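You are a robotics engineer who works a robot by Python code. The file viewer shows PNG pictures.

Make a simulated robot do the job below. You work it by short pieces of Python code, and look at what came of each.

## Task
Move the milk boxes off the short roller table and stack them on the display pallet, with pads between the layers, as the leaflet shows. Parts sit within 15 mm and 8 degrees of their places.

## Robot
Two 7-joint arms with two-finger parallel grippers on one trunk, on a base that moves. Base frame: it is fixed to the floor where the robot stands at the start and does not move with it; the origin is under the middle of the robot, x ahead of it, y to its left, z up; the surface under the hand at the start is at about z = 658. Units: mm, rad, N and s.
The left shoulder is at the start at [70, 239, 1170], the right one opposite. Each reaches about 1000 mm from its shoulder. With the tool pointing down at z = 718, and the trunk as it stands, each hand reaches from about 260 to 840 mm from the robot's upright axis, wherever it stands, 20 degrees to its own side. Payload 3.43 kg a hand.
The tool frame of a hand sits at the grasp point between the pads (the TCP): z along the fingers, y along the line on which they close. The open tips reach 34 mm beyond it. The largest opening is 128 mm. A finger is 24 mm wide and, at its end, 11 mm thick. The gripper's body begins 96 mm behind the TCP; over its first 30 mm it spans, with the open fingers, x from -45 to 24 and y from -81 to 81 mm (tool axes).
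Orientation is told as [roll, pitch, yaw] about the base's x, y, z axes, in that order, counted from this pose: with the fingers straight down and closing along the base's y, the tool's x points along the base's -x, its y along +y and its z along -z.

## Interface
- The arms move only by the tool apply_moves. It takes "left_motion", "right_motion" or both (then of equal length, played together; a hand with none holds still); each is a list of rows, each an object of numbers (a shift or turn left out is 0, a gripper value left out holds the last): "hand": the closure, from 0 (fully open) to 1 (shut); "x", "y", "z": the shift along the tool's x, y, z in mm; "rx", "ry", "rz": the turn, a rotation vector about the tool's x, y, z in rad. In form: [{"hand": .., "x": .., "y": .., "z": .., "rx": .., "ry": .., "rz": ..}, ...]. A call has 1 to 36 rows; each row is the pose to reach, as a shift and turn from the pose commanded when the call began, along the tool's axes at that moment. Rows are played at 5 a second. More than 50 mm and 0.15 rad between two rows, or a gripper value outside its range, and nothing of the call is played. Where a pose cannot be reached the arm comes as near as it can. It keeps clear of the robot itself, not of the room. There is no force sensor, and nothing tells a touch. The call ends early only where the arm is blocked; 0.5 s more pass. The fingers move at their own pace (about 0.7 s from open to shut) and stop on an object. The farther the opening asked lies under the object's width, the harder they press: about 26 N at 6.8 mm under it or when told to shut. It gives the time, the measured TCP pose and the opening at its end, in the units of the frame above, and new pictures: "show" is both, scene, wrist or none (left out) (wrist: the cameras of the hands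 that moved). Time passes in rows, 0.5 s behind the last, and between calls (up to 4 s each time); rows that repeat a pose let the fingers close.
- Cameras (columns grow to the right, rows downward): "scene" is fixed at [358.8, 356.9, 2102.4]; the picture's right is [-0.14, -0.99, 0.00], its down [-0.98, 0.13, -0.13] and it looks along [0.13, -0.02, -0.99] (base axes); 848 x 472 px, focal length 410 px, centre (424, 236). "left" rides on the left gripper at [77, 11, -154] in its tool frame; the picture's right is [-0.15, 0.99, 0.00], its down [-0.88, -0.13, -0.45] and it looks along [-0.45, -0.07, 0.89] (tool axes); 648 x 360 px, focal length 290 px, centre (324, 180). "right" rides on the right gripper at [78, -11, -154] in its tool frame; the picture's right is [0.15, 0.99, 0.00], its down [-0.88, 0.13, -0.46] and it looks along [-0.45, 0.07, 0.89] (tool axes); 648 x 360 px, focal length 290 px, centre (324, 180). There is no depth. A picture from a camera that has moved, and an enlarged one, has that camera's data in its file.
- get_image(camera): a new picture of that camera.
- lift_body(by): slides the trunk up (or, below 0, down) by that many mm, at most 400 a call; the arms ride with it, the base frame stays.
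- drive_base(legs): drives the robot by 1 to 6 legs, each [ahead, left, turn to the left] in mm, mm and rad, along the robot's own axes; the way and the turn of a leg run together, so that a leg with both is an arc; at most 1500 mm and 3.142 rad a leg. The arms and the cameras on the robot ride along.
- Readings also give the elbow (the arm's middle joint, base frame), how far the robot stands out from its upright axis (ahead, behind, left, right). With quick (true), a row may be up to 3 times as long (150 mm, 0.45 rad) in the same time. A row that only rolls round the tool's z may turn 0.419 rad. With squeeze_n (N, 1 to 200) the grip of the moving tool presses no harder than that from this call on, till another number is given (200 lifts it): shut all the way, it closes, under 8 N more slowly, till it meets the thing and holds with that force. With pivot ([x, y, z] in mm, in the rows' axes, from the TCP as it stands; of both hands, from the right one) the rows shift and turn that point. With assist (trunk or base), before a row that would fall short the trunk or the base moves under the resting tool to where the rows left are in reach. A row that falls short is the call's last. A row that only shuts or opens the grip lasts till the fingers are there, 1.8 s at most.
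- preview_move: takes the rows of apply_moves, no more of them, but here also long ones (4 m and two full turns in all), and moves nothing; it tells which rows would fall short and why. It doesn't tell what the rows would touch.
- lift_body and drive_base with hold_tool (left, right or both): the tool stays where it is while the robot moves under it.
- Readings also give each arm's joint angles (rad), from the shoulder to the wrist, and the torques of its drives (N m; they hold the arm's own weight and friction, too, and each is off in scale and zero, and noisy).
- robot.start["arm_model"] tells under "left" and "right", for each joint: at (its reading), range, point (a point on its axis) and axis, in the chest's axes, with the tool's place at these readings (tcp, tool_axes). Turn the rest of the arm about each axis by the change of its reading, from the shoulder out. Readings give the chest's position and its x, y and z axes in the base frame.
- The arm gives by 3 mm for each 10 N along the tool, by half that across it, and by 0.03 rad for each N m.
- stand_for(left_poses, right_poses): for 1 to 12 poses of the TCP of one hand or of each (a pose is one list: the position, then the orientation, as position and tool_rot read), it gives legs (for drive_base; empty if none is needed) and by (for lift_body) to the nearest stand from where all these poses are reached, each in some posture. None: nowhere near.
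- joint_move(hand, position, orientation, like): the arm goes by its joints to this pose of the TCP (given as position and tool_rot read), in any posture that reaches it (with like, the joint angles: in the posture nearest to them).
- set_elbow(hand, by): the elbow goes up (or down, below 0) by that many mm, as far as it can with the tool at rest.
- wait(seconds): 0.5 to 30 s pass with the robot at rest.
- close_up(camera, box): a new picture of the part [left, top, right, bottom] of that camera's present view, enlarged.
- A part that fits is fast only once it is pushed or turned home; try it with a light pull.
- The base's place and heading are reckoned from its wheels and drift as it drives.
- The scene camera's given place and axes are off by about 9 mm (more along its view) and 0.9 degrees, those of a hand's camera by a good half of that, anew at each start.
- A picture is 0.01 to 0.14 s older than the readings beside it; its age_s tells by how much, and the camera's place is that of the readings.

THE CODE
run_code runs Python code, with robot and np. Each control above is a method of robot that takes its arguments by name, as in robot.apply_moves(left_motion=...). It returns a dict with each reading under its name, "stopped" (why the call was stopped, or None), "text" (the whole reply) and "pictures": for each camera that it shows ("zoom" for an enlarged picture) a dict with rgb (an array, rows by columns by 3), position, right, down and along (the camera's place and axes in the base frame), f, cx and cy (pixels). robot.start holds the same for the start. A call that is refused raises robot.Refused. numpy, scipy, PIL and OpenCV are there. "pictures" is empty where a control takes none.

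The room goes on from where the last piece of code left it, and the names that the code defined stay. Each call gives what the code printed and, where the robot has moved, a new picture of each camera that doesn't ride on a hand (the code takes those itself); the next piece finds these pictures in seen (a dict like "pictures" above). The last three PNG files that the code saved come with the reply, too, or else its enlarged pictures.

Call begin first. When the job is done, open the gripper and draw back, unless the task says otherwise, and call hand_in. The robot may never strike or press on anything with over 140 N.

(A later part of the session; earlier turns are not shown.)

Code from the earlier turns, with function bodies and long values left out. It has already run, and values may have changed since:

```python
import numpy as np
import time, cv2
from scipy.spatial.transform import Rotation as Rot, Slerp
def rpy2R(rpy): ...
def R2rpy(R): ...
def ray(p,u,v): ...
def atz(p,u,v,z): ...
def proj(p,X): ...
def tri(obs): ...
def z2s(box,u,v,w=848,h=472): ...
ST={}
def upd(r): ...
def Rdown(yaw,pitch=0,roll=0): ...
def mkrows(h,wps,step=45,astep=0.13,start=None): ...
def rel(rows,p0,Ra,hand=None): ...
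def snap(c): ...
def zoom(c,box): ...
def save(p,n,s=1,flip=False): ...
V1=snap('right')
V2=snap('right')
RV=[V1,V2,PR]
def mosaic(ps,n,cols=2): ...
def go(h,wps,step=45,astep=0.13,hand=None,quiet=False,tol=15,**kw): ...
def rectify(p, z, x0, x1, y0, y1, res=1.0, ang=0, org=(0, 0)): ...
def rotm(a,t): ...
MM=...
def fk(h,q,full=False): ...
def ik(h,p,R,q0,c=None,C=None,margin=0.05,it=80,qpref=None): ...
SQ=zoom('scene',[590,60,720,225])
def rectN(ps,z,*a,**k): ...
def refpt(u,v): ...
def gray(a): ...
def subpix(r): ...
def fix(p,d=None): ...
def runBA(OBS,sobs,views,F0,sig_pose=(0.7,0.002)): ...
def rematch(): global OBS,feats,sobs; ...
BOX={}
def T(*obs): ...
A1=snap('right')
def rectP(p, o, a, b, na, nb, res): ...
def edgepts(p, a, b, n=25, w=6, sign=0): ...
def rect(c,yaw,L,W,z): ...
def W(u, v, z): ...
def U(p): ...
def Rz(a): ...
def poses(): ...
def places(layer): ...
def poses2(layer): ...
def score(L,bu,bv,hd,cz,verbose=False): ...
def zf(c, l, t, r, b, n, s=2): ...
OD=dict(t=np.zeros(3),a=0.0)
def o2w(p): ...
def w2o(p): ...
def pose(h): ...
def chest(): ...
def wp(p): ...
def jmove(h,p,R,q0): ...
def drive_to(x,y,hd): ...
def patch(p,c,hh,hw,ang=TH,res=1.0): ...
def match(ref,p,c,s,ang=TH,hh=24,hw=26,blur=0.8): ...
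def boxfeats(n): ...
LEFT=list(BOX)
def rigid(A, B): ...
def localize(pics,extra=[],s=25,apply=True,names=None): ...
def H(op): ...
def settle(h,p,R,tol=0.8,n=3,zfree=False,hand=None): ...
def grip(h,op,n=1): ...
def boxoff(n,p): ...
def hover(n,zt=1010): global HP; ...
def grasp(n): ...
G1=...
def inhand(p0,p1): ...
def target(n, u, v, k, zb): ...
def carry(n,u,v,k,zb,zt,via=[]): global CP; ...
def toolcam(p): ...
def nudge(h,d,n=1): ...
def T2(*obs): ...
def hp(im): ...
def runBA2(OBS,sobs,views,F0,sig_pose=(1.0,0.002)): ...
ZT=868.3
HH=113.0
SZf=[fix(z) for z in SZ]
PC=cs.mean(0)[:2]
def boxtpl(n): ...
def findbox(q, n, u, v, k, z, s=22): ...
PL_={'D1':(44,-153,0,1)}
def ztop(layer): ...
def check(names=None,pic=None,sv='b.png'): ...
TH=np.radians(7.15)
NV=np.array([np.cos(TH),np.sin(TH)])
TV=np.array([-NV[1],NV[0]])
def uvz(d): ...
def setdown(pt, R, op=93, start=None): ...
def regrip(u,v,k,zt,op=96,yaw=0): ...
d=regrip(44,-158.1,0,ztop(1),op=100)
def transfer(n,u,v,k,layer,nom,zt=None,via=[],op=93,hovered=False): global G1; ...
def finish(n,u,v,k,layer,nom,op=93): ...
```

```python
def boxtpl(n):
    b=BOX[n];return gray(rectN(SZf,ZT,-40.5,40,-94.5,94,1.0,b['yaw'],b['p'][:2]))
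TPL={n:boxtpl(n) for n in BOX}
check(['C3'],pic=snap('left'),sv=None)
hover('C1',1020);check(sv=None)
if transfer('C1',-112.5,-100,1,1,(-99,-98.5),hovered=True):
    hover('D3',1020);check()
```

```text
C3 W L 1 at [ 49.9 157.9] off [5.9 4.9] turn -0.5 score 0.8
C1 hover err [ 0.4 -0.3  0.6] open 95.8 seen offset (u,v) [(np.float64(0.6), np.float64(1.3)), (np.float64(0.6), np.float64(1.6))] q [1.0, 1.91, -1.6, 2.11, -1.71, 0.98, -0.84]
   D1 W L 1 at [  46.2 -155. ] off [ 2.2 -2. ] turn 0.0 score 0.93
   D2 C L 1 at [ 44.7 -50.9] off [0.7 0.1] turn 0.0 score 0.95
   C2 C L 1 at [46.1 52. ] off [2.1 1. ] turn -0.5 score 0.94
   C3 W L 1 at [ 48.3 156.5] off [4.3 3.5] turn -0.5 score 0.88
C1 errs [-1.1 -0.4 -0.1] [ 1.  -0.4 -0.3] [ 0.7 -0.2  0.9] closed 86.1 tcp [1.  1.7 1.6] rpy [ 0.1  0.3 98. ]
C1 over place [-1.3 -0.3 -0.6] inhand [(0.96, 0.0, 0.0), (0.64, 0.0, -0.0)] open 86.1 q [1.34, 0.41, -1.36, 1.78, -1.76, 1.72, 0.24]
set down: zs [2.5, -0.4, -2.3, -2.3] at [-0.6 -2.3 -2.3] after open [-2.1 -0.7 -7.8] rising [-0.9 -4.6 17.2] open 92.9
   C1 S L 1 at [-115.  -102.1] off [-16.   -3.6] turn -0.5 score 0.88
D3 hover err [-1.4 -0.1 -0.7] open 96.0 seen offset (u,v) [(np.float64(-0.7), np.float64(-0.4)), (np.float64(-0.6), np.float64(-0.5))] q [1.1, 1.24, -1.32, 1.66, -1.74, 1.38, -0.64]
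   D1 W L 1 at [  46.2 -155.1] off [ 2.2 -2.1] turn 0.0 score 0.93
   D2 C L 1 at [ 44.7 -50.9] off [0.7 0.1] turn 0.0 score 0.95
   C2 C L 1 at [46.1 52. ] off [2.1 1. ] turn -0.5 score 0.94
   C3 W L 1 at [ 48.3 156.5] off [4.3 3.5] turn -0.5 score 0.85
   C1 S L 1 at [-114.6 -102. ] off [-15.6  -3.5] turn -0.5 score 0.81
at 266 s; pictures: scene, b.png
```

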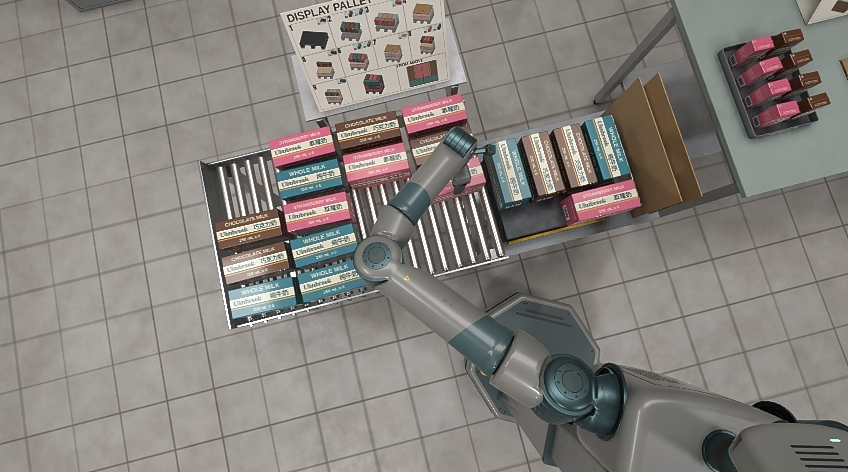

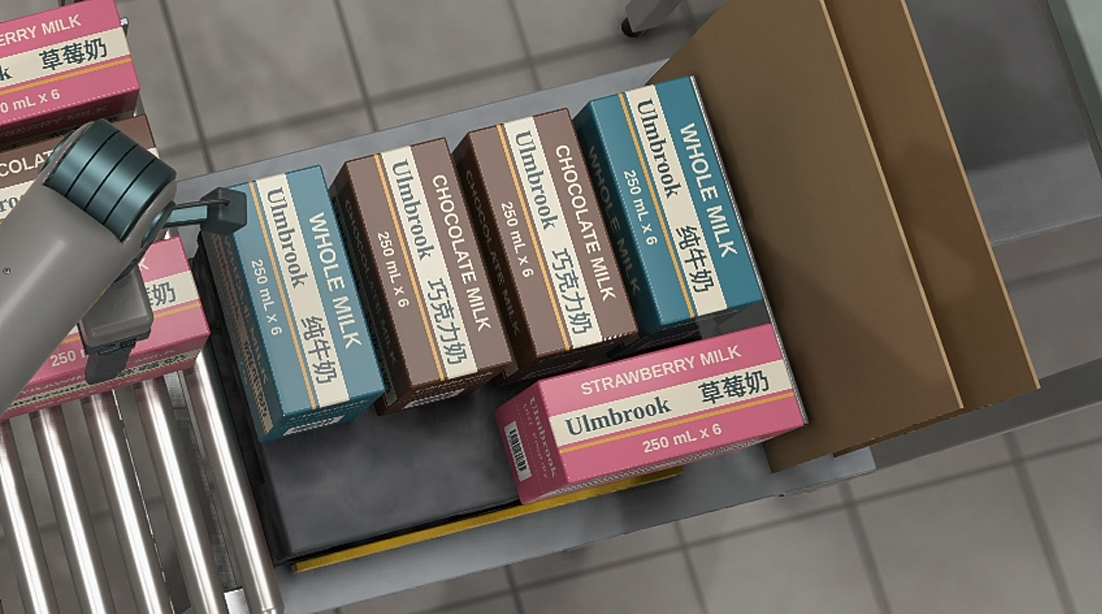

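```python
def setdown(pt,R,op=93,start=None):
    z0=pose('left')[0][2]-pt[2]
    if z0>55:
        if z0>95:
            go('left',[(pt+[0,0,85],R,20)],quiet=True)
            e=pose('left')[0]-pt
            if e[2]>90 or np.linalg.norm(e[:2])>4.5: print('off at 85',uvz(e));return False
        go('left',[(pt+[0,0,42],R,15)],quiet=True);e1=settle('left',pt+[0,0,42],R,tol=1.2,n=2)
        if e1[2]>4 or np.linalg.norm(e1[:2])>3: print('off at 42',uvz(e1));return False
    if z0>12:
        go('left',[(pt+[0,0,7],R,12)],quiet=True);e2=pose('left')[0]-pt
        if e2[2]>11: print('off at 7',uvz(e2));return False
    zs=[];over=0
    for i in range(7):
        p=pose('left')[0];tz=p[2]-(4 if i==0 else 3);cor=0.6*(pt-p)[:2] if i<2 else 0
        go('left',[(np.r_[p[:2]+cor,tz],R if i<2 else None)],quiet=True);p2=pose('left')[0];zs.append(round(p2[2]-pt[2],1))
        over=max(0,over+p2[2]-tz)
        if p2[2]-tz>2.2 and p2[2]-pt[2]<4.5:break
    else: print('no touch',zs);return False
    e3=pose('left')[0]-pt
    if over>3: nudge('left',[0,0,over-2.5])
    grip('left',op,3);p,Rr=pose('left')
    go('left',[(np.r_[pt[:2]+e3[:2],pt[2]+15],Rr,8)],quiet=True);e4=pose('left')[0]-pt
    go('left',[(np.r_[pt[:2]+e3[:2],pt[2]+60],Rr,15)],quiet=True)
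    print('set down: zs',[float(z) for z in zs],'at',uvz(e3),'after open',uvz(p-pt),'rising',uvz(e4),'open',ST['left_opening'])
    return True
if transfer('D3',-111,99,1,1,(-99,98.5),hovered=True):
    go('left',[(W(-190,100,1000),Rdown(TH))],hand=0);print(ST['left_joint angles'])
    save(snap('left'),'a.png',2);check()
```

```text
D3 errs [0.8 1.3 1. ] [-0.1  0.4  0. ] [0.1 0.8 1. ] closed 86.2 tcp [0.  0.6 1. ] rpy [-0.1 -0.1 98.6]
D3 over place [ 0.1  0.1 -1.9] inhand [(0.97, 0.0, 0.0), (0.81, 0.0, 0.0)] open 86.2 q [1.3, 0.88, -1.33, 2.18, -1.7, 1.69, 0.18]
set down: zs [2.1, 0.7, -0.8, -0.8] at [-1.6 -0.5 -0.8] after open [-1.7 -0.6 -1.5] rising [-1.6 -0.6 16.3] open 93.2
   D3 S L 1 at [-113.5   99.6] off [-14.5   1.1] turn -0.5 score 0.82
left at [ 466.8  -24.7 1001.3] rpy [-0.1  0.4  7. ] err [-0.7 -0.3  1.3] open 127.8
[1.323, 0.843, -1.468, 2.375, -1.742, 1.627, -1.147]
   D1 W L 1 at [  46.2 -155.1] off [ 2.2 -2.1] turn 0.0 score 0.94
   D2 C L 1 at [ 44.7 -50.9] off [0.7 0.1] turn 0.0 score 0.95
   C2 C L 1 at [46.1 52. ] off [2.1 1. ] turn -0.5 score 0.93
   C3 W L 1 at [ 48.4 156.6] off [4.4 3.6] turn -1.0 score 0.59
   C1 S L 1 at [-114.9 -102.1] off [-15.9  -3.6] turn 0.0 score 0.5
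   D3 S L 1 at [-91.6  77. ] off [  7.4 -21.5] turn -1.0 score 0.11
at 292 s; pictures: scene, a.png, b.png
```

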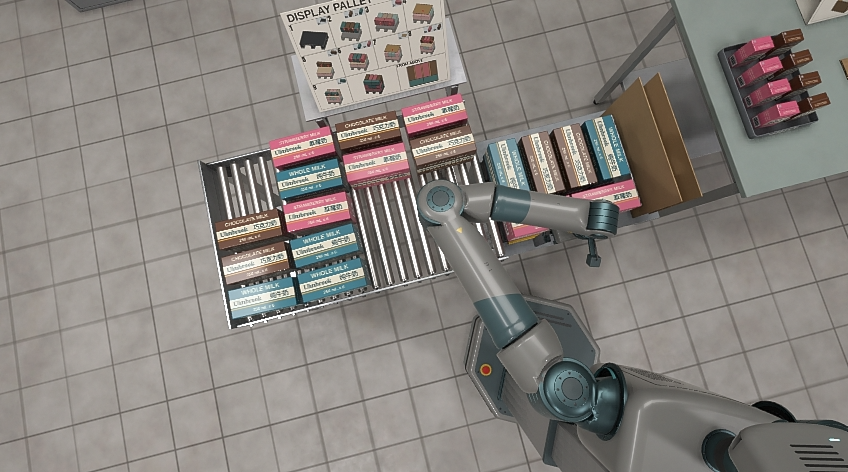

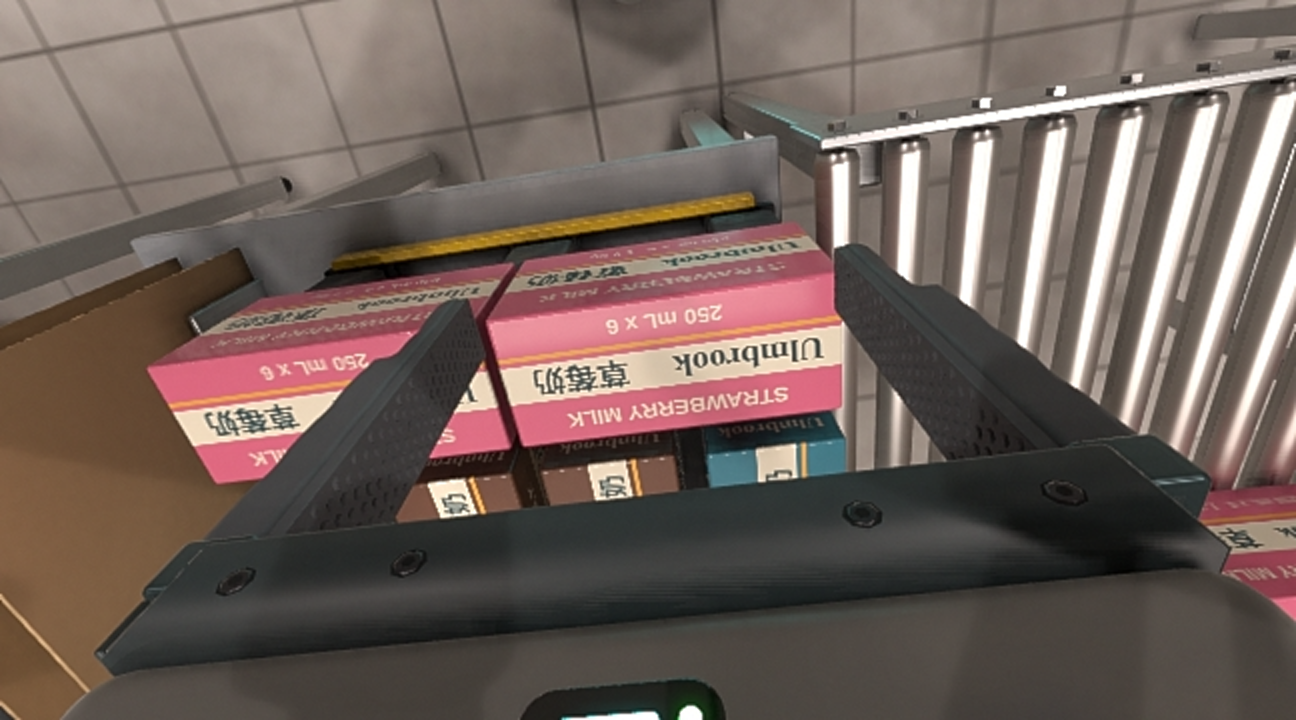

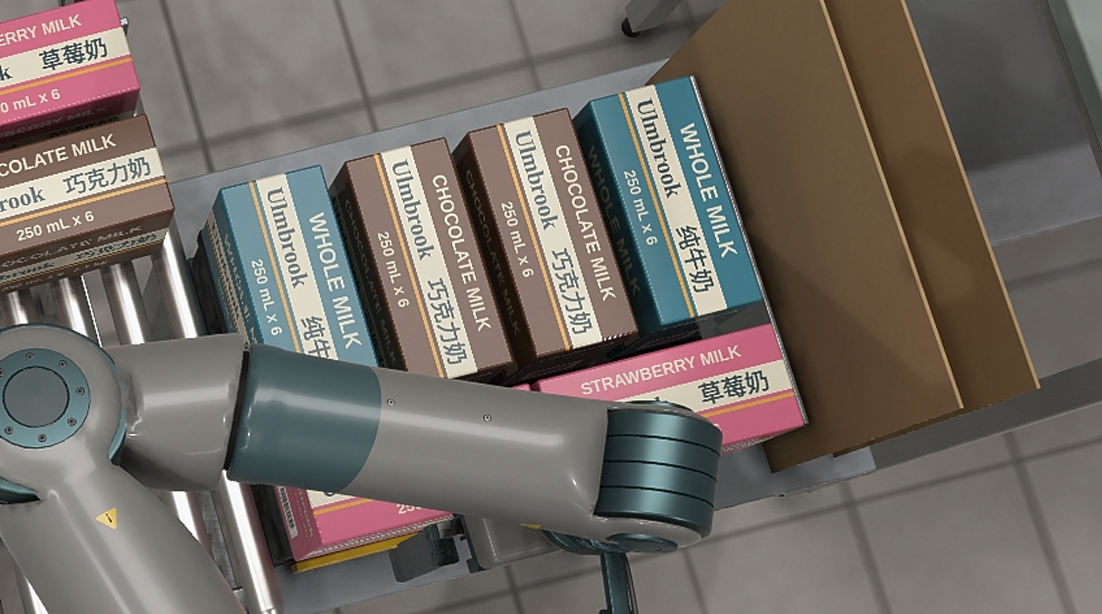

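```python
def pushbox(u0,u1,v,layer,up=True):
    R=Rdown(TH);z=ztop(layer)-HH+34+25;zh=ztop(layer)+34+25
    a=u0-43-12-10;b=u1-43-12
    if not go('left',[(W(a,v,zh),R,30)],hand=0,quiet=True):return False
    settle('left',W(a,v,zh),R,tol=1.5,n=1)
    if not go('left',[(W(a,v,z),R,20)],quiet=True,tol=6):return False
    settle('left',W(a,v,z),R,tol=1.5,n=1)
    go('left',[(W(b-3,v,z),R,5)],quiet=True)
    for i in range(3):
        e=uvz(pose('left')[0]-W(b,v,z))
        if e[0]>-0.8:break
        nudge('left',np.r_[NV*min(-e[0],3),0])
    print('pushed to',uvz(pose('left')[0]-W(b,v,z)),np.round(np.degrees(R2rpy(pose('left')[1])),1))
    go('left',[(W(b-15,v,z),R,8),(W(b-15,v,zh),R,25)],quiet=True)
    return True
pushbox(-113.5,-98.5,99.5,1) and pushbox(-115,-98.5,-102,1)
go('left',[(W(-170,-100,1020),None),(W(-100,450,1080),Rdown(TH+np.pi/2))])
check()
```

```text
pushed to [-0.7 -0.8 -0.5] [-0.2 -0.1  7.2]
pushed to [-1.   1.4  1.3] [ 0.1 -0.1  7.3]
left at [ 515.9  336.5 1079.4] rpy [ 0.2  0.4 96.9] err [ 2.7  2.4 -0.6] open 127.8
   D1 W L 1 at [  46.2 -155.1] off [ 2.2 -2.1] turn 0.0 score 0.93
   D2 C L 1 at [ 44.7 -50.9] off [0.7 0.1] turn 0.0 score 0.95
   C2 C L 1 at [46.1 52. ] off [2.1 1. ] turn -0.5 score 0.94
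   C3 W L 1 at [ 48.3 156.5] off [4.3 3.5] turn -0.5 score 0.88
   C1 S L 1 at [ -99.1 -102.2] off [-0.1 -3.7] turn 0.0 score 0.88
   D3 S L 1 at [-99.3  98.2] off [-0.3 -0.3] turn -0.5 score 0.85
at 315 s; pictures: scene, b.png
```

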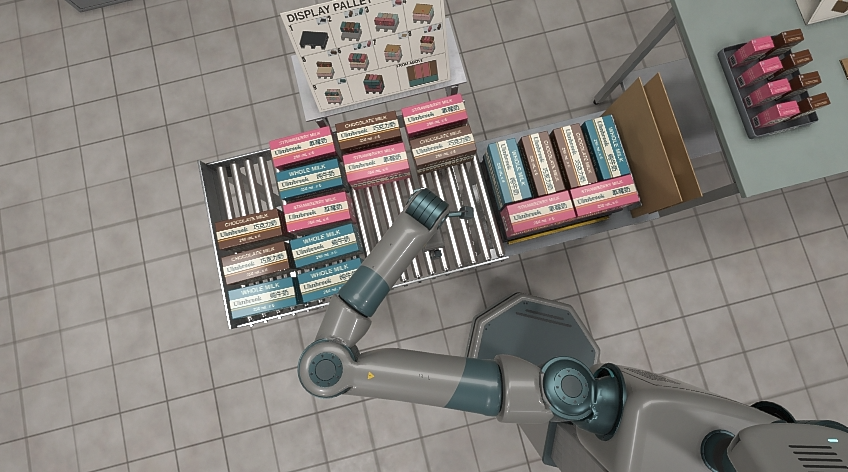

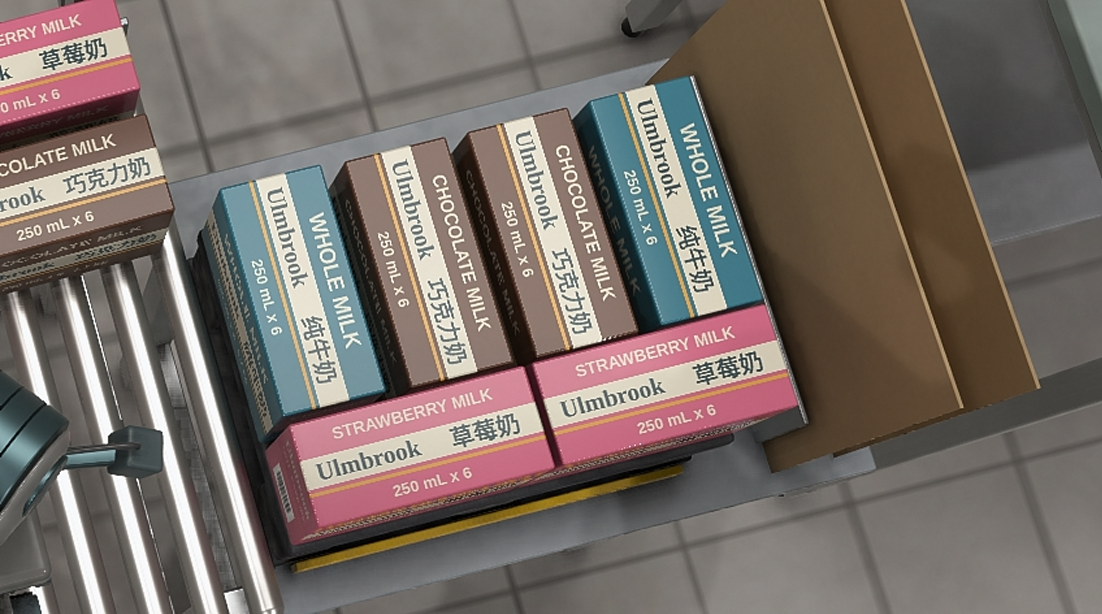

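```python
def T3(*obs):
    X,e=tri([(fix(p),u/s,v/s) for p,s,u,v in obs]);print(U(X),round(X[2],1),e);return X
T3((SQ,1.5,752,606),(V1,2,169,76),(V2,2,610,318),(A1,1,430,57+0) if False else (RV[3],2,629,62))
T3((SQ,1.5,752,606),(V1,2,169,76),(V2,2,610,318))
T3((SQ,1.5,838,585),(V1,2,59,74),(V2,2,549,358))
for z in(938,944):
  print(z,[U(atz(fix(SQ),u/1.5,v/1.5,z)) for u,v in[(752,606),(569,74),(838,585),(652,53)]])
print([U(atz(fix(SQ),u/1.5,v/1.5,657)) for u,v in[(540,679),(399,245)]])
def Rt(a): return Rot.from_rotvec(np.r_[TV,0]*a).as_matrix()
def padpath(vp,ztp,layer,sg=1):
    zl=ztop(layer);zu=max(zl,945 if layer==1 else 0)
    R1=Rdown(TH);R2=Rdown(TH+sg*np.pi/2);zh=zl+20+283
    L=[(W(15,vp,ztp),R1),(W(15,vp,ztp+110),R1),(W(15,vp,zh),R1),(W(0,-80,zh),R1),(W(-40,0,zh),R2)]
    for a,u,dz in[(0.5,-80,300),(1.0,-140,220),(np.pi/2,-178,80),(np.pi/2,-178,3)]: L.append((W(u,0,zl+dz),Rt(-a)@R2))
    return L
def simpath(h,L,c,C,q0,pr=True):
    q=np.array(q0,float);rows=mkrows(h,L[1:],start=L[0]);worst=9;ends=[l[0] for l in L]
    q=ik(h,*L[0],q,c,C,margin=0.1,qpref=q)[0]
    for p,R in [L[0]]+rows:
        q,e,ea,P=ik(h,p,R,q,c,C,margin=0.12);rg=MM[h]['rng']
        if pr and any(np.allclose(p,x) for x in ends):print('   ',uvz(p-np.r_[PC,0]),np.round(q,2).tolist(),round(e,1),round(ea,2),'elbow',uvz(P[3]-np.r_[PC,0]))
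        worst=min(worst,-e)
    return worst
for bu,bv,hd,cz in[(-670,-40,-0.35,1350),(-680,-150,-0.1,1350)]:
    for sg in(1,-1):
        print(bu,bv,hd,cz,sg);simpath('left',padpath(-278,948,1,sg),W(bu,bv,cz),Rz(hd),[1.3,0.5,-1.3,1.3,-1.8,1.6,-1.8])
```

```text
[-179.1 -272.6] 943.1 [array([0.6, 1.5]), array([-1.4, -1.8]), array([ 1.7, -0.6]), array([-2.5,  0.5])]
[-177.2 -277.6] 935.2 [array([-0.1,  0.1]), array([-0.,  0.]), array([-0. ,  0.1])]
[-177.3 -335.9] 938.3 [array([ 0.4, -0.5]), array([-0.1,  0.1]), array([ 0.1, -0.5])]
938 [array([-177.2, -275.8]), array([ 211.5, -275.1]), array([-177.7, -335.6]), array([ 211.9, -335.4])]
944 [array([-177.6, -271.8]), array([ 209.2, -271.1]), array([-178.1, -331.3]), array([ 209.6, -331.1])]
[array([-176.9, -273.3]), array([ 210.3, -272.9])]
-670 -40 -0.35 1350 1
    [  15. -278.  948.] [1.23, 0.28, -1.39, 1.11, -1.9, 1.5, -1.85] 0.1 0.0 elbow [-108.7   35.1 1217.6]
    [  15. -278. 1058.] [1.36, 0.31, -1.33, 1.21, -1.82, 1.66, -1.8] 0.0 0.0 elbow [ -92.4   42.  1272.8]
    [  15.  -278.  1170.5] [1.5, 0.3, -1.28, 1.21, -1.73, 1.8, -1.79] 0.0 0.0 elbow [ -86.7   36.4 1334.2]
    [   0.   -80.  1170.5] [1.43, 0.77, -1.21, 1.72, -1.63, 1.85, -1.74] 0.0 0.0 elbow [ -85.4  234.8 1317.2]
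    [ -40.    -0.  1170.5] [1.38, 0.97, -1.15, 1.96, -1.57, 1.85, -0.13] 0.0 0.0 elbow [-113.3  316.9 1314. ]
    [ -80.    -0.  1167.5] [1.38, 0.98, -1.25, 2.39, -2.01, 1.89, 0.19] 6.4 0.02 elbow [-115.   320.4 1312.1]
    [-140.    -0.  1087.5] [1.74, 0.36, -2.45, 2.39, -2.44, 1.89, 1.19] 74.2 0.14 elbow [ -81.4   71.4 1395.3]
    [-178.     0.   947.5] [1.56, 0.48, -2.45, 2.39, -2.74, 1.89, 1.1] 92.7 0.61 elbow [ -74.9  122.8 1322.8]
    [-178.     0.   870.5] [1.23, 0.29, -2.45, 1.88, -2.74, 1.89, 1.2] 107.0 0.52 elbow [-114.4   55.  1189.6]
-670 -40 -0.35 1350 -1
    [  15. -278.  948.] [1.23, 0.28, -1.39, 1.11, -1.9, 1.5, -1.85] 0.1 0.0 elbow [-108.7   35.1 1217.6]
    [  15. -278. 1058.] [1.36, 0.31, -1.33, 1.21, -1.82, 1.66, -1.8] 0.0 0.0 elbow [ -92.4   42.  1272.8]
    [  15.  -278.  1170.5] [1.5, 0.3, -1.28, 1.21, -1.73, 1.8, -1.79] 0.0 0.0 elbow [ -86.7   36.4 1334.2]
    [   0.   -80.  1170.5] [1.43, 0.77, -1.21, 1.72, -1.63, 1.85, -1.74] 0.0 0.0 elbow [ -85.4  234.8 1317.2]
    [ -40.    -0.  1170.5] [1.64, 1.02, -1.52, 2.12, -1.52, 1.68, -2.88] 39.0 0.27 elbow [-121.3  336.2 1372.4]
    [ -80.    -0.  1167.5] [2.32, 0.79, -2.45, 2.39, -1.91, 1.2, -2.68] 6.4 0.02 elbow [-149.8  285.3 1547.8]
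    [-140.    -0.  1087.5] [1.74, 0.36, -2.45, 2.39, -2.44, 1.89, -1.95] 74.2 0.14 elbow [ -81.4   71.4 1395.3]
    [-178.     0.   947.5] [1.56, 0.48, -2.45, 2.39, -2.74, 1.89, -2.04] 92.7 0.61 elbow [ -74.9  122.8 1322.8]
    [-178.     0.   870.5] [1.23, 0.29, -2.45, 1.88, -2.74, 1.89, -1.94] 107.0 0.52 elbow [-114.4   55.  1189.6]
-680 -150 -0.1 1350 1
    [  15. -278.  948.] [1.24, 0.16, -1.42, 1.07, -1.9, 1.5, -2.02] 0.2 0.0 elbow [-158.    10.7 1218.8]
    [  15. -278. 1058.] [1.37, 0.19, -1.36, 1.17, -1.81, 1.65, -1.96] 0.0 0.0 elbow [-142.6   20.6 1275. ]
    [  15.  -278.  1170.5] [1.52, 0.18, -1.3, 1.18, -1.72, 1.79, -1.95] 0.0 0.0 elbow [-136.4   16.5 1337.8]
    [   0.   -80.  1170.5] [1.46, 0.63, -1.24, 1.6, -1.65, 1.83, -1.98] 0.0 0.0 elbow [-158.1  206.7 1321.9]
    [ -40.    -0.  1170.5] [1.4, 0.83, -1.17, 1.81, -1.62, 1.86, -0.4] 0.0 0.0 elbow [-195.5  285.1 1312. ]
    [ -80.    -0.  1167.5] [1.34, 0.95, -1.21, 2.32, -2.06, 1.76, -0.11] 0.0 0.0 elbow [-226.5  328.7 1302.3]
    [-140.    -0.  1087.5] [1.77, 0.55, -2.45, 2.39, -2.74, 1.67, 0.84] 72.0 0.11 elbow [-152.6  181.5 1404.4]
    [-178.     0.   947.5] [1.6, 0.4, -2.45, 2.39, -2.74, 1.89, 1.04] 95.9 0.59 elbow [-136.7  118.1 1340.9]
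    [-178.     0.   870.5] [1.31, 0.25, -2.45, 1.95, -2.74, 1.89, 1.11] 96.6 0.59 elbow [-154.    58.8 1219.8]
-680 -150 -0.1 1350 -1
    [  15. -278.  948.] [1.24, 0.16, -1.42, 1.07, -1.9, 1.5, -2.02] 0.2 0.0 elbow [-158.    10.7 1218.8]
    [  15. -278. 1058.] [1.37, 0.19, -1.36, 1.17, -1.81, 1.65, -1.96] 0.0 0.0 elbow [-142.6   20.6 1275. ]
    [  15.  -278.  1170.5] [1.52, 0.18, -1.3, 1.18, -1.72, 1.79, -1.95] 0.0 0.0 elbow [-136.4   16.5 1337.8]
    [   0.   -80.  1170.5] [1.46, 0.63, -1.24, 1.6, -1.65, 1.83, -1.98] 0.0 0.0 elbow [-158.1  206.7 1321.9]
    [ -40.    -0.  1170.5] [2.24, 0.64, -2.45, 2.18, -1.66, 0.98, -2.88] 67.1 0.34 elbow [-223.9  234.1 1554.4]
    [ -80.    -0.  1167.5] [2.29, 0.76, -2.45, 2.33, -1.98, 1.06, -2.88] 3.3 0.02 elbow [-247.3  281.8 1547. ]
    [-140.    -0.  1087.5] [1.77, 0.55, -2.45, 2.39, -2.74, 1.67, -2.3] 72.0 0.11 elbow [-152.6  181.5 1404.4]
    [-178.     0.   947.5] [1.6, 0.4, -2.45, 2.39, -2.74, 1.89, -2.1] 95.9 0.59 elbow [-136.7  118.1 1340.9]
    [-178.     0.   870.5] [1.31, 0.25, -2.45, 1.95, -2.74, 1.89, -2.03] 96.6 0.59 elbow [-154.    58.8 1219.8]
at 315 s; pictures: none, as the robot has not moved
```

```python
def pathA(vp,layer):
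    zh=ztop(layer)+20+283;R1=Rdown(TH);R2=Rdown(TH+np.pi/2)
    return [(W(17,vp,1010),R1),(W(17,vp,942),R1),(W(17,vp,zh),R1),(W(0,-80,zh),R1),(W(-20,0,zh),R2)]
def pathB(layer,du):
    zl=ztop(layer);zh=zl+20+283;R2=Rdown(TH+np.pi/2)
    L=[(W(-20+du,0,zh),R2)]
    for a,u,dz in[(0.5,-290,290),(1.0,-250,220),(np.pi/2,-200,100),(np.pi/2,-180,40),(np.pi/2,-180,3),(np.pi/2,-250,3)]: L.append((W(u,0,zl+dz),Rt(-a)@R2))
    return L
q0=[1.3,0.5,-1.3,1.3,-1.8,1.6,-1.8]
print('A');simpath('left',pathA(-275,1),W(-660,-60,1350),Rz(-0.2),q0)
for bu,bv,cz in[(-1000,-60,1350),(-1000,-60,1200),(-1050,-60,1200)]:
    print('B',bu,bv,cz);simpath('left',pathB(1,bu+660),W(bu,bv,cz),Rz(-0.2),[1.4,0.9,-1.2,1.9,-1.6,1.85,-0.2])
```

```text
A
    [  17. -275. 1010.] [1.32, 0.14, -1.38, 1.09, -1.86, 1.58, -1.89] 0.1 0.0 elbow [-118.6   35.  1250.6]
    [  17. -275.  942.] [1.24, 0.11, -1.42, 1.0, -1.91, 1.49, -1.94] 0.0 0.0 elbow [-131.    26.6 1216.7]
    [  17.  -275.  1170.5] [1.52, 0.14, -1.29, 1.12, -1.73, 1.79, -1.86] 0.0 0.0 elbow [-107.2   32.2 1338.7]
    [   0.   -80.  1170.5] [1.44, 0.6, -1.23, 1.65, -1.65, 1.85, -1.79] 0.0 0.0 elbow [-102.5  229.7 1317.2]
    [ -20.     0.  1170.5] [1.39, 0.78, -1.16, 1.82, -1.62, 1.88, -0.24] 0.0 0.0 elbow [-126.5  305.2 1307.2]
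B -1000 -60 1350
    [-360.     0.  1170.5] [1.42, 0.79, -1.21, 1.82, -1.61, 1.85, -0.23] 0.0 0.0 elbow [-466.7  308.  1316.2]
    [-290.    -0.  1157.5] [1.39, 0.83, -1.29, 1.98, -2.12, 1.67, -0.19] 0.0 0.0 elbow [-475.4  325.1 1305.5]
    [-250.     0.  1087.5] [1.76, 0.72, -2.26, 2.05, -2.74, 1.34, 0.52] 0.1 0.0 elbow [-458.9  284.2 1398.1]
    [-200.     0.   967.5] [1.51, 0.26, -2.45, 1.54, -2.74, 1.64, 0.92] 46.5 0.39 elbow [-437.7   97.2 1302.3]
    [-180.     0.   907.5] [1.38, 0.21, -2.45, 1.28, -2.74, 1.51, 0.9] 44.9 0.42 elbow [-450.1   77.8 1248. ]
    [-180.     0.   870.5] [1.29, 0.17, -2.45, 1.14, -2.74, 1.46, 0.9] 44.2 0.44 elbow [-462.9   65.1 1212.6]
    [-250.     0.   870.5] [1.31, 0.18, -2.45, 1.4, -2.74, 1.71, 1.0] 48.9 0.44 elbow [-460.2   68.4 1218.9]
B -1000 -60 1200
    [-360.     0.  1170.5] [1.81, 0.76, -1.37, 1.69, -1.34, 1.91, -0.26] 0.1 0.0 elbow [-470.4  297.1 1288. ]
    [-290.    -0.  1157.5] [1.8, 0.81, -1.43, 1.89, -1.82, 1.71, -0.23] 0.0 0.0 elbow [-477.3  318.5 1278.2]
    [-250.     0.  1087.5] [1.62, 0.87, -1.6, 2.12, -2.53, 1.57, 0.01] 0.0 0.0 elbow [-478.8  336.9 1217.8]
    [-200.     0.   967.5] [1.81, 0.38, -2.45, 1.86, -2.74, 1.67, 0.84] 40.2 0.29 elbow [-438.6  148.5 1273.7]
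    [-180.     0.   907.5] [1.69, 0.34, -2.45, 1.68, -2.74, 1.61, 0.85] 42.8 0.33 elbow [-433.4  127.8 1226.1]
    [-180.     0.   870.5] [1.61, 0.31, -2.45, 1.6, -2.74, 1.6, 0.87] 44.2 0.36 elbow [-433.4  114.9 1196. ]
    [-250.     0.   870.5] [1.61, 0.29, -2.45, 1.82, -2.74, 1.84, 0.97] 47.9 0.34 elbow [-433.9  108.7 1192.8]
B -1050 -60 1200
    [-410.    -0.  1170.5] [1.81, 0.76, -1.37, 1.69, -1.34, 1.91, -0.26] 0.1 0.0 elbow [-520.4  297.1 1288. ]
    [-290.    -0.  1157.5] [1.78, 0.78, -1.44, 1.72, -1.86, 1.66, -0.35] 0.0 0.0 elbow [-520.6  304.3 1275. ]
    [-250.     0.  1087.5] [1.61, 0.85, -1.59, 1.96, -2.54, 1.46, -0.07] 0.0 0.0 elbow [-525.   329.5 1213.5]
    [-200.     0.   967.5] [1.8, 0.39, -2.45, 1.69, -2.74, 1.5, 0.77] 37.8 0.3 elbow [-488.   150.6 1269.8]
    [-180.     0.   907.5] [1.67, 0.34, -2.45, 1.5, -2.74, 1.44, 0.79] 39.7 0.34 elbow [-483.1  127.1 1219.9]
    [-180.     0.   870.5] [1.6, 0.3, -2.45, 1.42, -2.74, 1.42, 0.8] 40.9 0.36 elbow [-483.6  113.4 1189.2]
    [-250.     0.   870.5] [1.62, 0.31, -2.45, 1.67, -2.74, 1.67, 0.9] 45.4 0.35 elbow [-483.4  114.1 1196.5]
at 315 s; pictures: none, as the robot has not moved
```

```python
def padpath(vp,layer,sg):
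    zl=ztop(layer);zh=zl+20+283;R1=Rdown(TH);R2=Rdown(TH+sg*np.pi/2)
    L=[(W(17,vp,1010),R1),(W(17,vp,942),R1),(W(17,vp,zh),R1),(W(0,-80,zh),R1),(W(0,0,zh),R2)]
    for a,u,dz in[(0.5,-30,280),(1.0,-80,200),(np.pi/2,-130,80),(np.pi/2,-180,40),(np.pi/2,-180,3),(np.pi/2,-230,3)]: L.append((W(u,0,zl+dz),Rt(-a)@R2))
    return L
for bu,bv,hd,cz in[(-700,-100,-0.2,1350),(-760,-200,-0.2,1350),(-720,-100,-0.2,1420)]:
    print('left',bu,bv,hd,cz);simpath('left',padpath(-275,1,-1),W(bu,bv,cz),Rz(hd),[1.3,0.3,-1.3,1.2,1.3,-1.6,1.2])
for bu,bv,hd,cz in[(-720,-100,0.3,1350)]:
    print('right',bu,bv,hd,cz);simpath('right',padpath(-275,1,1),W(bu,bv,cz),Rz(hd),[1.3,0.3,-1.3,1.2,1.3,-1.6,1.2])
```

```text
left -700 -100 -0.2 1350
    [  17. -275. 1010.] [1.31, 0.19, -1.34, 1.03, 1.26, -1.59, 1.13] 0.1 0.0 elbow [-153.5   17.1 1249.9]
    [  17. -275.  942.] [1.23, 0.16, -1.37, 0.94, 1.22, -1.49, 1.09] 0.0 0.0 elbow [-165.4    7.1 1216.9]
    [  17.  -275.  1170.5] [1.51, 0.19, -1.26, 1.06, 1.38, -1.8, 1.17] 0.0 0.0 elbow [-141.7   15.4 1336.9]
    [   0.   -80.  1170.5] [1.43, 0.65, -1.2, 1.56, 1.46, -1.86, 1.2] 0.0 0.0 elbow [-147.5  210.4 1315.5]
    [   0.     0.  1170.5] [1.44, 0.82, -1.22, 1.64, 1.5, -1.83, -0.45] 0.1 0.0 elbow [-171.2  279.5 1323.1]
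    [ -30.    -0.  1147.5] [1.36, 0.95, -1.29, 2.14, 1.03, -1.67, -0.14] 0.0 0.0 elbow [-199.8  329.5 1303.6]
    [ -80.    -0.  1067.5] [1.06, 0.92, -1.53, 2.39, 0.11, -1.75, 0.14] 10.6 0.01 elbow [-223.1  328.7 1213.8]
    [-130.    -0.   947.5] [0.69, 0.76, -1.83, 2.05, -0.91, -1.89, 0.37] 0.0 0.0 elbow [-280.2  294.7 1089.4]
    [-180.     0.   907.5] [0.5, 0.71, -1.76, 1.99, -1.05, -1.89, 0.36] 0.0 0.0 elbow [-326.7  294.8 1047. ]
    [-180.     0.   870.5] [0.47, 0.68, -1.76, 1.87, -1.05, -1.86, 0.44] 0.0 0.0 elbow [-335.4  284.6 1034.4]
    [-230.    -0.   870.5] [0.35, 0.66, -1.7, 1.91, -1.17, -1.89, 0.36] 0.0 0.0 elbow [-373.9  291.9 1014.1]
left -760 -200 -0.2 1350
    [  17. -275. 1010.] [1.31, 0.34, -1.32, 1.0, 1.29, -1.57, 0.95] 0.1 0.0 elbow [-203.9  -18.9 1255.1]
    [  17. -275.  942.] [1.24, 0.3, -1.35, 0.9, 1.25, -1.47, 0.9] 0.0 0.0 elbow [-213.6  -31.7 1222.5]
    [  17.  -275.  1170.5] [1.52, 0.35, -1.27, 1.03, 1.38, -1.79, 0.98] 0.0 0.0 elbow [-193.1  -18.6 1339.8]
    [   0.   -80.  1170.5] [1.45, 0.77, -1.22, 1.4, 1.44, -1.83, 0.92] 0.0 0.0 elbow [-223.1  160.9 1325.8]
    [   0.     0.  1170.5] [1.47, 0.92, -1.25, 1.43, 1.48, -1.8, -0.76] 0.1 0.0 elbow [-249.5  216.6 1334. ]
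    [ -30.    -0.  1147.5] [1.34, 1.14, -1.27, 1.99, 1.07, -1.49, -0.42] 0.0 0.0 elbow [-307.   293.1 1314.7]
    [ -80.    -0.  1067.5] [1.0, 1.21, -1.43, 2.31, 0.15, -1.38, 0.06] 0.1 0.0 elbow [-351.2  324.  1259.5]
    [-130.    -0.   947.5] [0.58, 1.0, -1.62, 1.99, -0.93, -1.59, 0.5] 0.0 0.0 elbow [-378.5  282.3 1133.3]
    [-180.     0.   907.5] [0.48, 0.94, -1.67, 1.95, -1.03, -1.68, 0.54] 0.0 0.0 elbow [-396.7  273.8 1104.9]
    [-180.     0.   870.5] [0.46, 0.89, -1.67, 1.83, -1.04, -1.66, 0.61] 0.0 0.0 elbow [-400.9  259.6 1086.6]
    [-230.    -0.   870.5] [0.39, 0.89, -1.7, 1.89, -1.1, -1.76, 0.58] 0.0 0.0 elbow [-417.9  263.5 1076.9]
left -720 -100 -0.2 1420
    [  17. -275. 1010.] [1.25, 0.12, -1.37, 0.81, 1.23, -1.47, 1.0] 0.0 0.0 elbow [-188.3  -10.3 1292.2]
    [  17. -275.  942.] [1.18, 0.04, -1.38, 0.62, 1.21, -1.35, 0.91] 0.1 0.0 elbow [-208.   -37.2 1263.3]
    [  17.  -275.  1170.5] [1.43, 0.17, -1.3, 0.97, 1.32, -1.69, 1.09] 0.0 0.0 elbow [-166.     7.4 1372.9]
    [   0.   -80.  1170.5] [1.35, 0.64, -1.25, 1.49, 1.38, -1.74, 1.13] 0.0 0.0 elbow [-170.5  207.5 1355.1]
    [   0.     0.  1170.5] [1.38, 0.81, -1.31, 1.57, 1.44, -1.69, -0.51] 0.1 0.0 elbow [-192.   276.  1370.2]
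    [ -30.    -0.  1147.5] [1.28, 0.94, -1.39, 2.06, 0.91, -1.53, -0.14] 0.0 0.0 elbow [-223.2  328.5 1349.5]
    [ -80.    -0.  1067.5] [0.99, 0.92, -1.62, 2.27, -0.01, -1.62, 0.21] 0.0 0.0 elbow [-252.9  330.1 1263.7]
    [-130.    -0.   947.5] [0.65, 0.69, -1.85, 1.8, -0.89, -1.81, 0.53] 0.0 0.0 elbow [-306.6  272.8 1138.3]
    [-180.     0.   907.5] [0.56, 0.63, -1.88, 1.73, -0.95, -1.88, 0.58] 0.0 0.0 elbow [-333.2  259.6 1107.7]
    [-180.     0.   870.5] [0.52, 0.58, -1.88, 1.6, -0.94, -1.84, 0.66] 0.0 0.0 elbow [-344.7  245.1 1092.3]
    [-230.    -0.   870.5] [0.42, 0.58, -1.83, 1.65, -1.04, -1.89, 0.59] 0.0 0.0 elbow [-377.   254.1 1075.1]
right -720 -100 0.3 1350
    [  17. -275. 1010.] [1.26, 0.66, -1.31, 1.35, 1.32, -1.58, 0.83] 0.1 0.0 elbow [-233.5 -502.  1249.6]
    [  17. -275.  942.] [1.18, 0.63, -1.34, 1.28, 1.27, -1.48, 0.8] 0.0 0.0 elbow [-238.9 -492.5 1218.1]
    [  17.  -275.  1170.5] [1.48, 0.67, -1.25, 1.38, 1.44, -1.82, 0.86] 0.0 0.0 elbow [-221.1 -501.9 1327.3]
    [   0.   -80.  1170.5] [1.5, 0.31, -1.28, 1.24, 1.42, -1.81, 1.08] 0.0 0.0 elbow [-184.4 -353.6 1331.9]
    [   0.     0.  1170.5] [1.55, 0.13, -1.35, 1.05, 1.45, -1.75, -0.49] 0.1 0.0 elbow [-186.1 -277.  1350.2]
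    [ -30.    -0.  1147.5] [1.53, 0.27, -1.5, 1.64, 1.04, -1.61, -0.05] 0.0 0.0 elbow [-183.6 -335.3 1334.9]
    [ -80.    -0.  1067.5] [1.4, 0.22, -1.82, 1.94, 0.38, -1.76, 0.37] 0.0 0.0 elbow [-190.8 -317.9 1270.2]
    [-130.    -0.   947.5] [0.89, 0.15, -1.91, 1.64, -0.64, -1.89, 0.33] 0.0 0.0 elbow [-286.2 -304.2 1071.9]
    [-180.     0.   907.5] [0.73, 0.14, -1.87, 1.6, -0.79, -1.89, 0.29] 0.0 0.0 elbow [-333.1 -306.3 1024.6]
    [-180.     0.   870.5] [0.69, 0.12, -1.88, 1.48, -0.8, -1.84, 0.37] 0.0 0.0 elbow [-348.3 -299.4 1012.6]
    [-230.    -0.   870.5] [0.59, 0.12, -1.85, 1.54, -0.92, -1.88, 0.29] 0.0 0.0 elbow [-381.  -305.2  988.9]
at 315 s; pictures: none, as the robot has not moved
```

```python
go('left',[(W(-100,450,1170),None)])
upd(robot.lift_body(by=1350-ST['chest position'][2]))
b=W(-760,-200,0);drive_to(b[0],b[1],-0.2)
print(uvz(pose('left')[0]-np.r_[PC,0]),ST['left_joint angles'])
jmove('left',W(-150,100,1230),Rdown(TH),[1.4,0.9,-1.25,1.6,1.45,-1.8,0.9])
```

```text
left at [ 513.4  332.1 1170.8] rpy [ 0.1  0.3 96.9] err [ 0.2 -2.   0.8] open 127.8
base [-57.6, -402.3, -0.208] None
[-256.1  202.  1227.9] [1.389, 1.728, -1.072, 2.152, -1.363, 1.819, -0.639]
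ik [1.48, 1.34, -1.15, 1.94, 1.68, -1.89, 0.95] 0.1 0.0 elbow [ 267.1  191.6 1356. ]
left [ 505.7  -19.8 1230.6] [1.513, 1.342, -1.161, 1.95, 1.696, -1.901, 0.955] [266.4, 196.3, 1354.5]
at 327 s; pictures: scene
```

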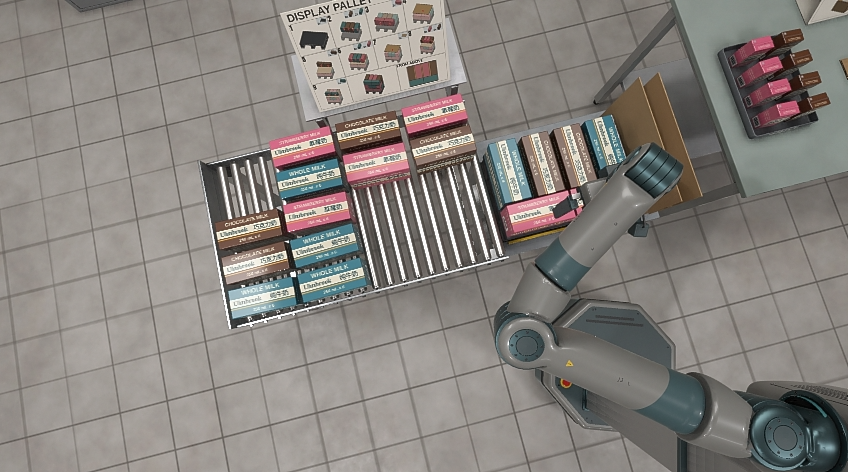

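```python
MEAS={'D1':(46.2,-155.1),'D2':(44.7,-50.9),'C2':(46.1,52.0),'C3':(48.3,156.5),'C1':(-99.1,-102.2),'D3':(-99.3,98.2)}
def check(names=None,pic=None,sv='b.png'):
    q=wp(pic if pic is not None else zoom('scene',[470,80,700,255]))
    top=max(v[3] for v in PL_.values())
    for n in (names or [n for n in PL_ if PL_[n][3]==top]):
        u,v,k,l=PL_[n];mx,uv,da=findbox(q,n,u,v,k,ztop(l));print('  ',n,BOX[n]['c'],'L',l,'at',uv,'off',uv-[u,v],'turn',da,'score',round(float(mx),2))
        if pic is None and mx>0.8:MEAS[n]=tuple(uv)
    if sv:save(q,sv,1.3)
def loc_stack(pics,layer,apply=True):
    A=[];B=[]
    for p in pics:
        q=wp(p)
        for n in PL_:
            u,v,k,l=PL_[n]
            if l!=layer:continue
            mx,uv,da=findbox(q,n,*MEAS[n],k,ztop(l))
            if mx>0.7:A.append(W(*uv,0));B.append(W(*MEAS[n],0));print('  ',n,uv-MEAS[n],da,round(float(mx),2))
    A,B=np.array(A),np.array(B);ang,t=rigid(A,B);print('shift',(B-A).mean(0),'deg',np.degrees(ang),'res',np.linalg.norm(A@Rz(ang).T+t-B,axis=1).max())
    if apply: OD['t']=Rz(ang)@OD['t']+t;OD['a']+=ang
go('left',[(W(-60,30,1150),Rdown(TH))]);K1=snap('left')
go('left',[(W(-30,-80,1150),Rdown(TH))]);K2=snap('left')
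loc_stack([K1,K2],1)
go('left',[(W(17,-275,1100),Rdown(TH)),(W(17,-275,1010),Rdown(TH),30)],hand=H(36));print(settle('left',W(17,-275,1010),Rdown(TH)))
K3=snap('left');print(ST['left_joint angles'])
def draw(q,pts,s=2,col=(255,0,0),im=None,closed=False):
    im=cv2.resize(q['rgb'],None,fx=s,fy=s,interpolation=cv2.INTER_CUBIC) if im is None else im
    uv=proj(q,np.array(pts))*s
    cv2.polylines(im,[np.round(uv*16).astype(np.int32)],closed,col,1,cv2.LINE_AA,4);return im
im=draw(wp(K3),[W(-100,-275.5,938),W(211,-275.5,938)]);im=draw(wp(K3),[W(-100,-335.5,938),W(211,-335.5,938)],im=im);save(im,'a.png')
im=draw(wp(K2),[W(-177,-275.5,938),W(211,-275.5,938)]);im=draw(wp(K2),[W(-177,-335.5,938),W(211,-335.5,938)],im=im);save(im,'b.png')
```

```text
left at [ 607.9  -78.5 1148.9] rpy [0.3 0.  7.5] err [ 2.7 -0.9 -1.1] open 127.8
left at [ 648.5 -180.8 1150.2] rpy [-0.3 -0.3  7. ] err [-0.1  2.2  0.2] open 127.8
   D2 [-1.  -1.7] 0.0 0.85
   C2 [-0.7 -1.9] -0.5 0.89
   C3 [-0.3 -2.1] -1.0 0.73
   C1 [-0.8 -1.3] 0.0 0.83
   D3 [-0.6 -1.7] 0.0 0.8
   D1 [-0.7 -0.6] -0.5 0.82
   D2 [-0.6 -0.9] 0.0 0.86
   C2 [-0.3 -1.1] -0.5 0.74
   C1 [-0.2 -0.5] -0.5 0.78
shift [0.4 1.4 0. ] deg 0.05461188524532811 res 0.8650820035533181
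left at [ 718.1 -368.9 1008.6] rpy [0.1 0.2 7. ] err [-1.4  1.7 -1.4] open 36.4
[-1.5  0.9 -1.4]
[1.312, 0.4, -1.335, 1.098, 1.3, -1.569, 1.011]
at 335 s; pictures: scene, a.png, b.png
```

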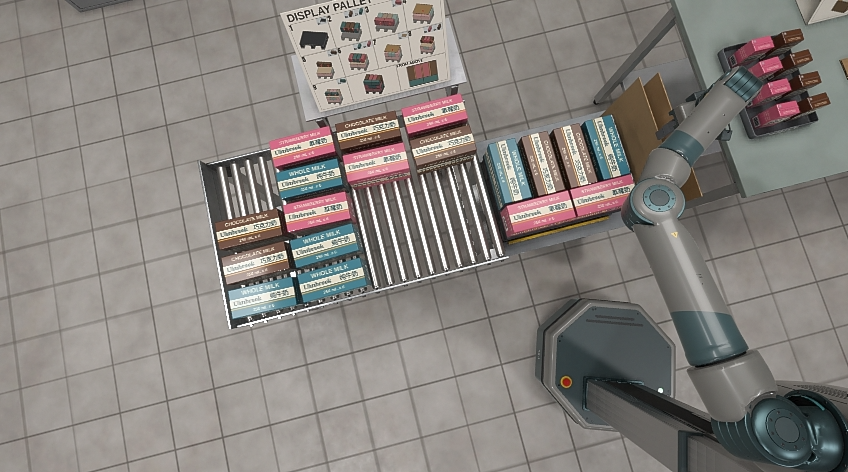

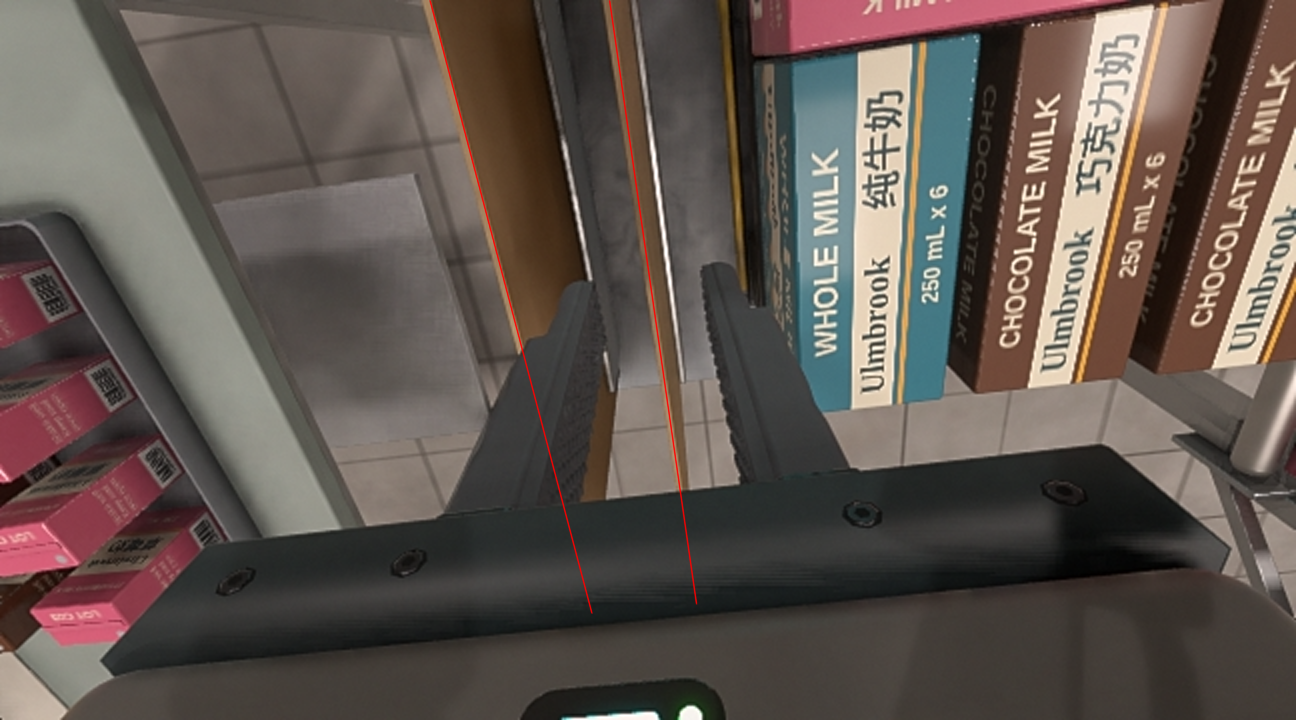

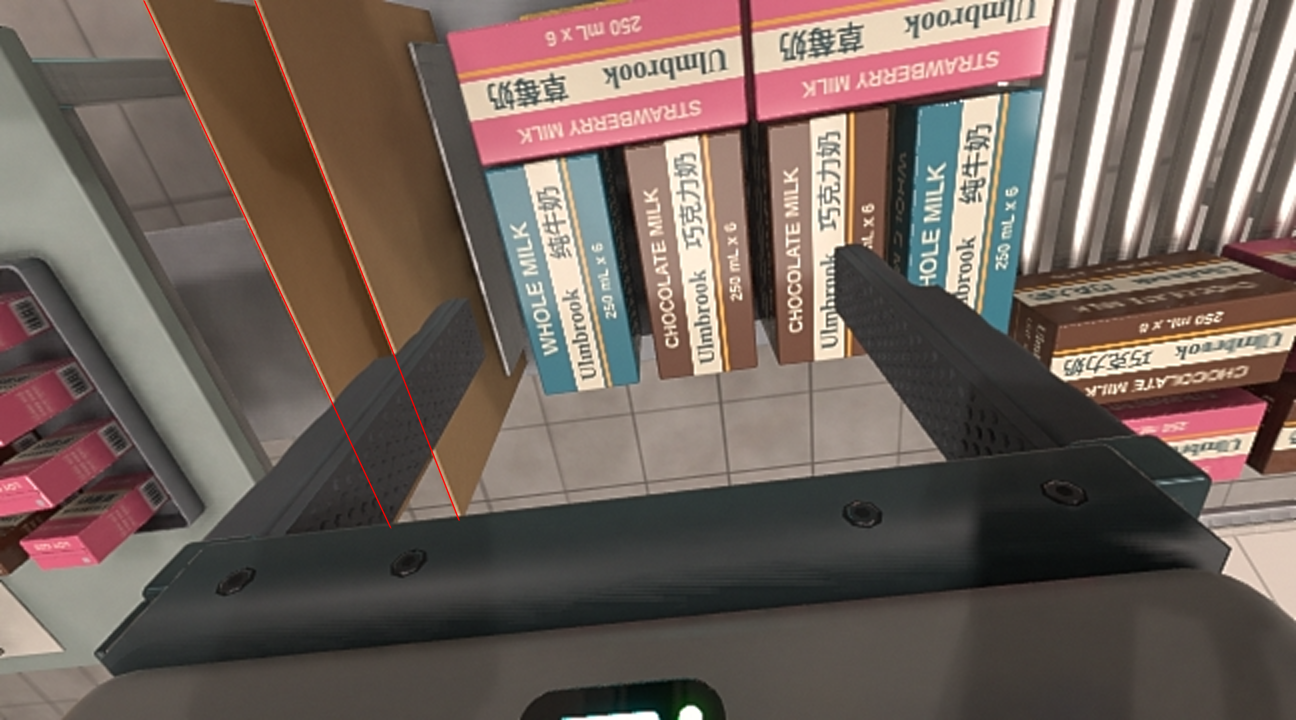

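```python
R1=Rdown(TH)
go('left',[(W(17,-275.5,942),R1,15)]);print(settle('left',W(17,-275.5,942),R1,n=2,tol=1.0))
grip('left',0);print(grip('left',0));PG=pose('left');print(uvz(PG[0]-np.r_[PC,0]))
K4=snap('left')
go('left',[(W(17,-275.5,980),R1,10),(W(17,-275.5,1060),R1,20)])
K5=snap('left');mosaic([K4,K5],'a.png');save(zoom('scene',[560,30,790,240]),'b.png')
```

```text
left at [ 719.1 -371.   942.4] rpy [-0.1  0.2  7.3] err [-0.5  0.1  0.4] open 36.4
[ 1.1 -0.5 -0.9]
2.1
[  18.1 -276.5  940.9]
left at [ 720.3 -369.2 1057.7] rpy [0.4 0.2 6.9] err [ 0.7  1.9 -2.3] open 2.1
at 341 s; pictures: scene, a.png, b.png
```

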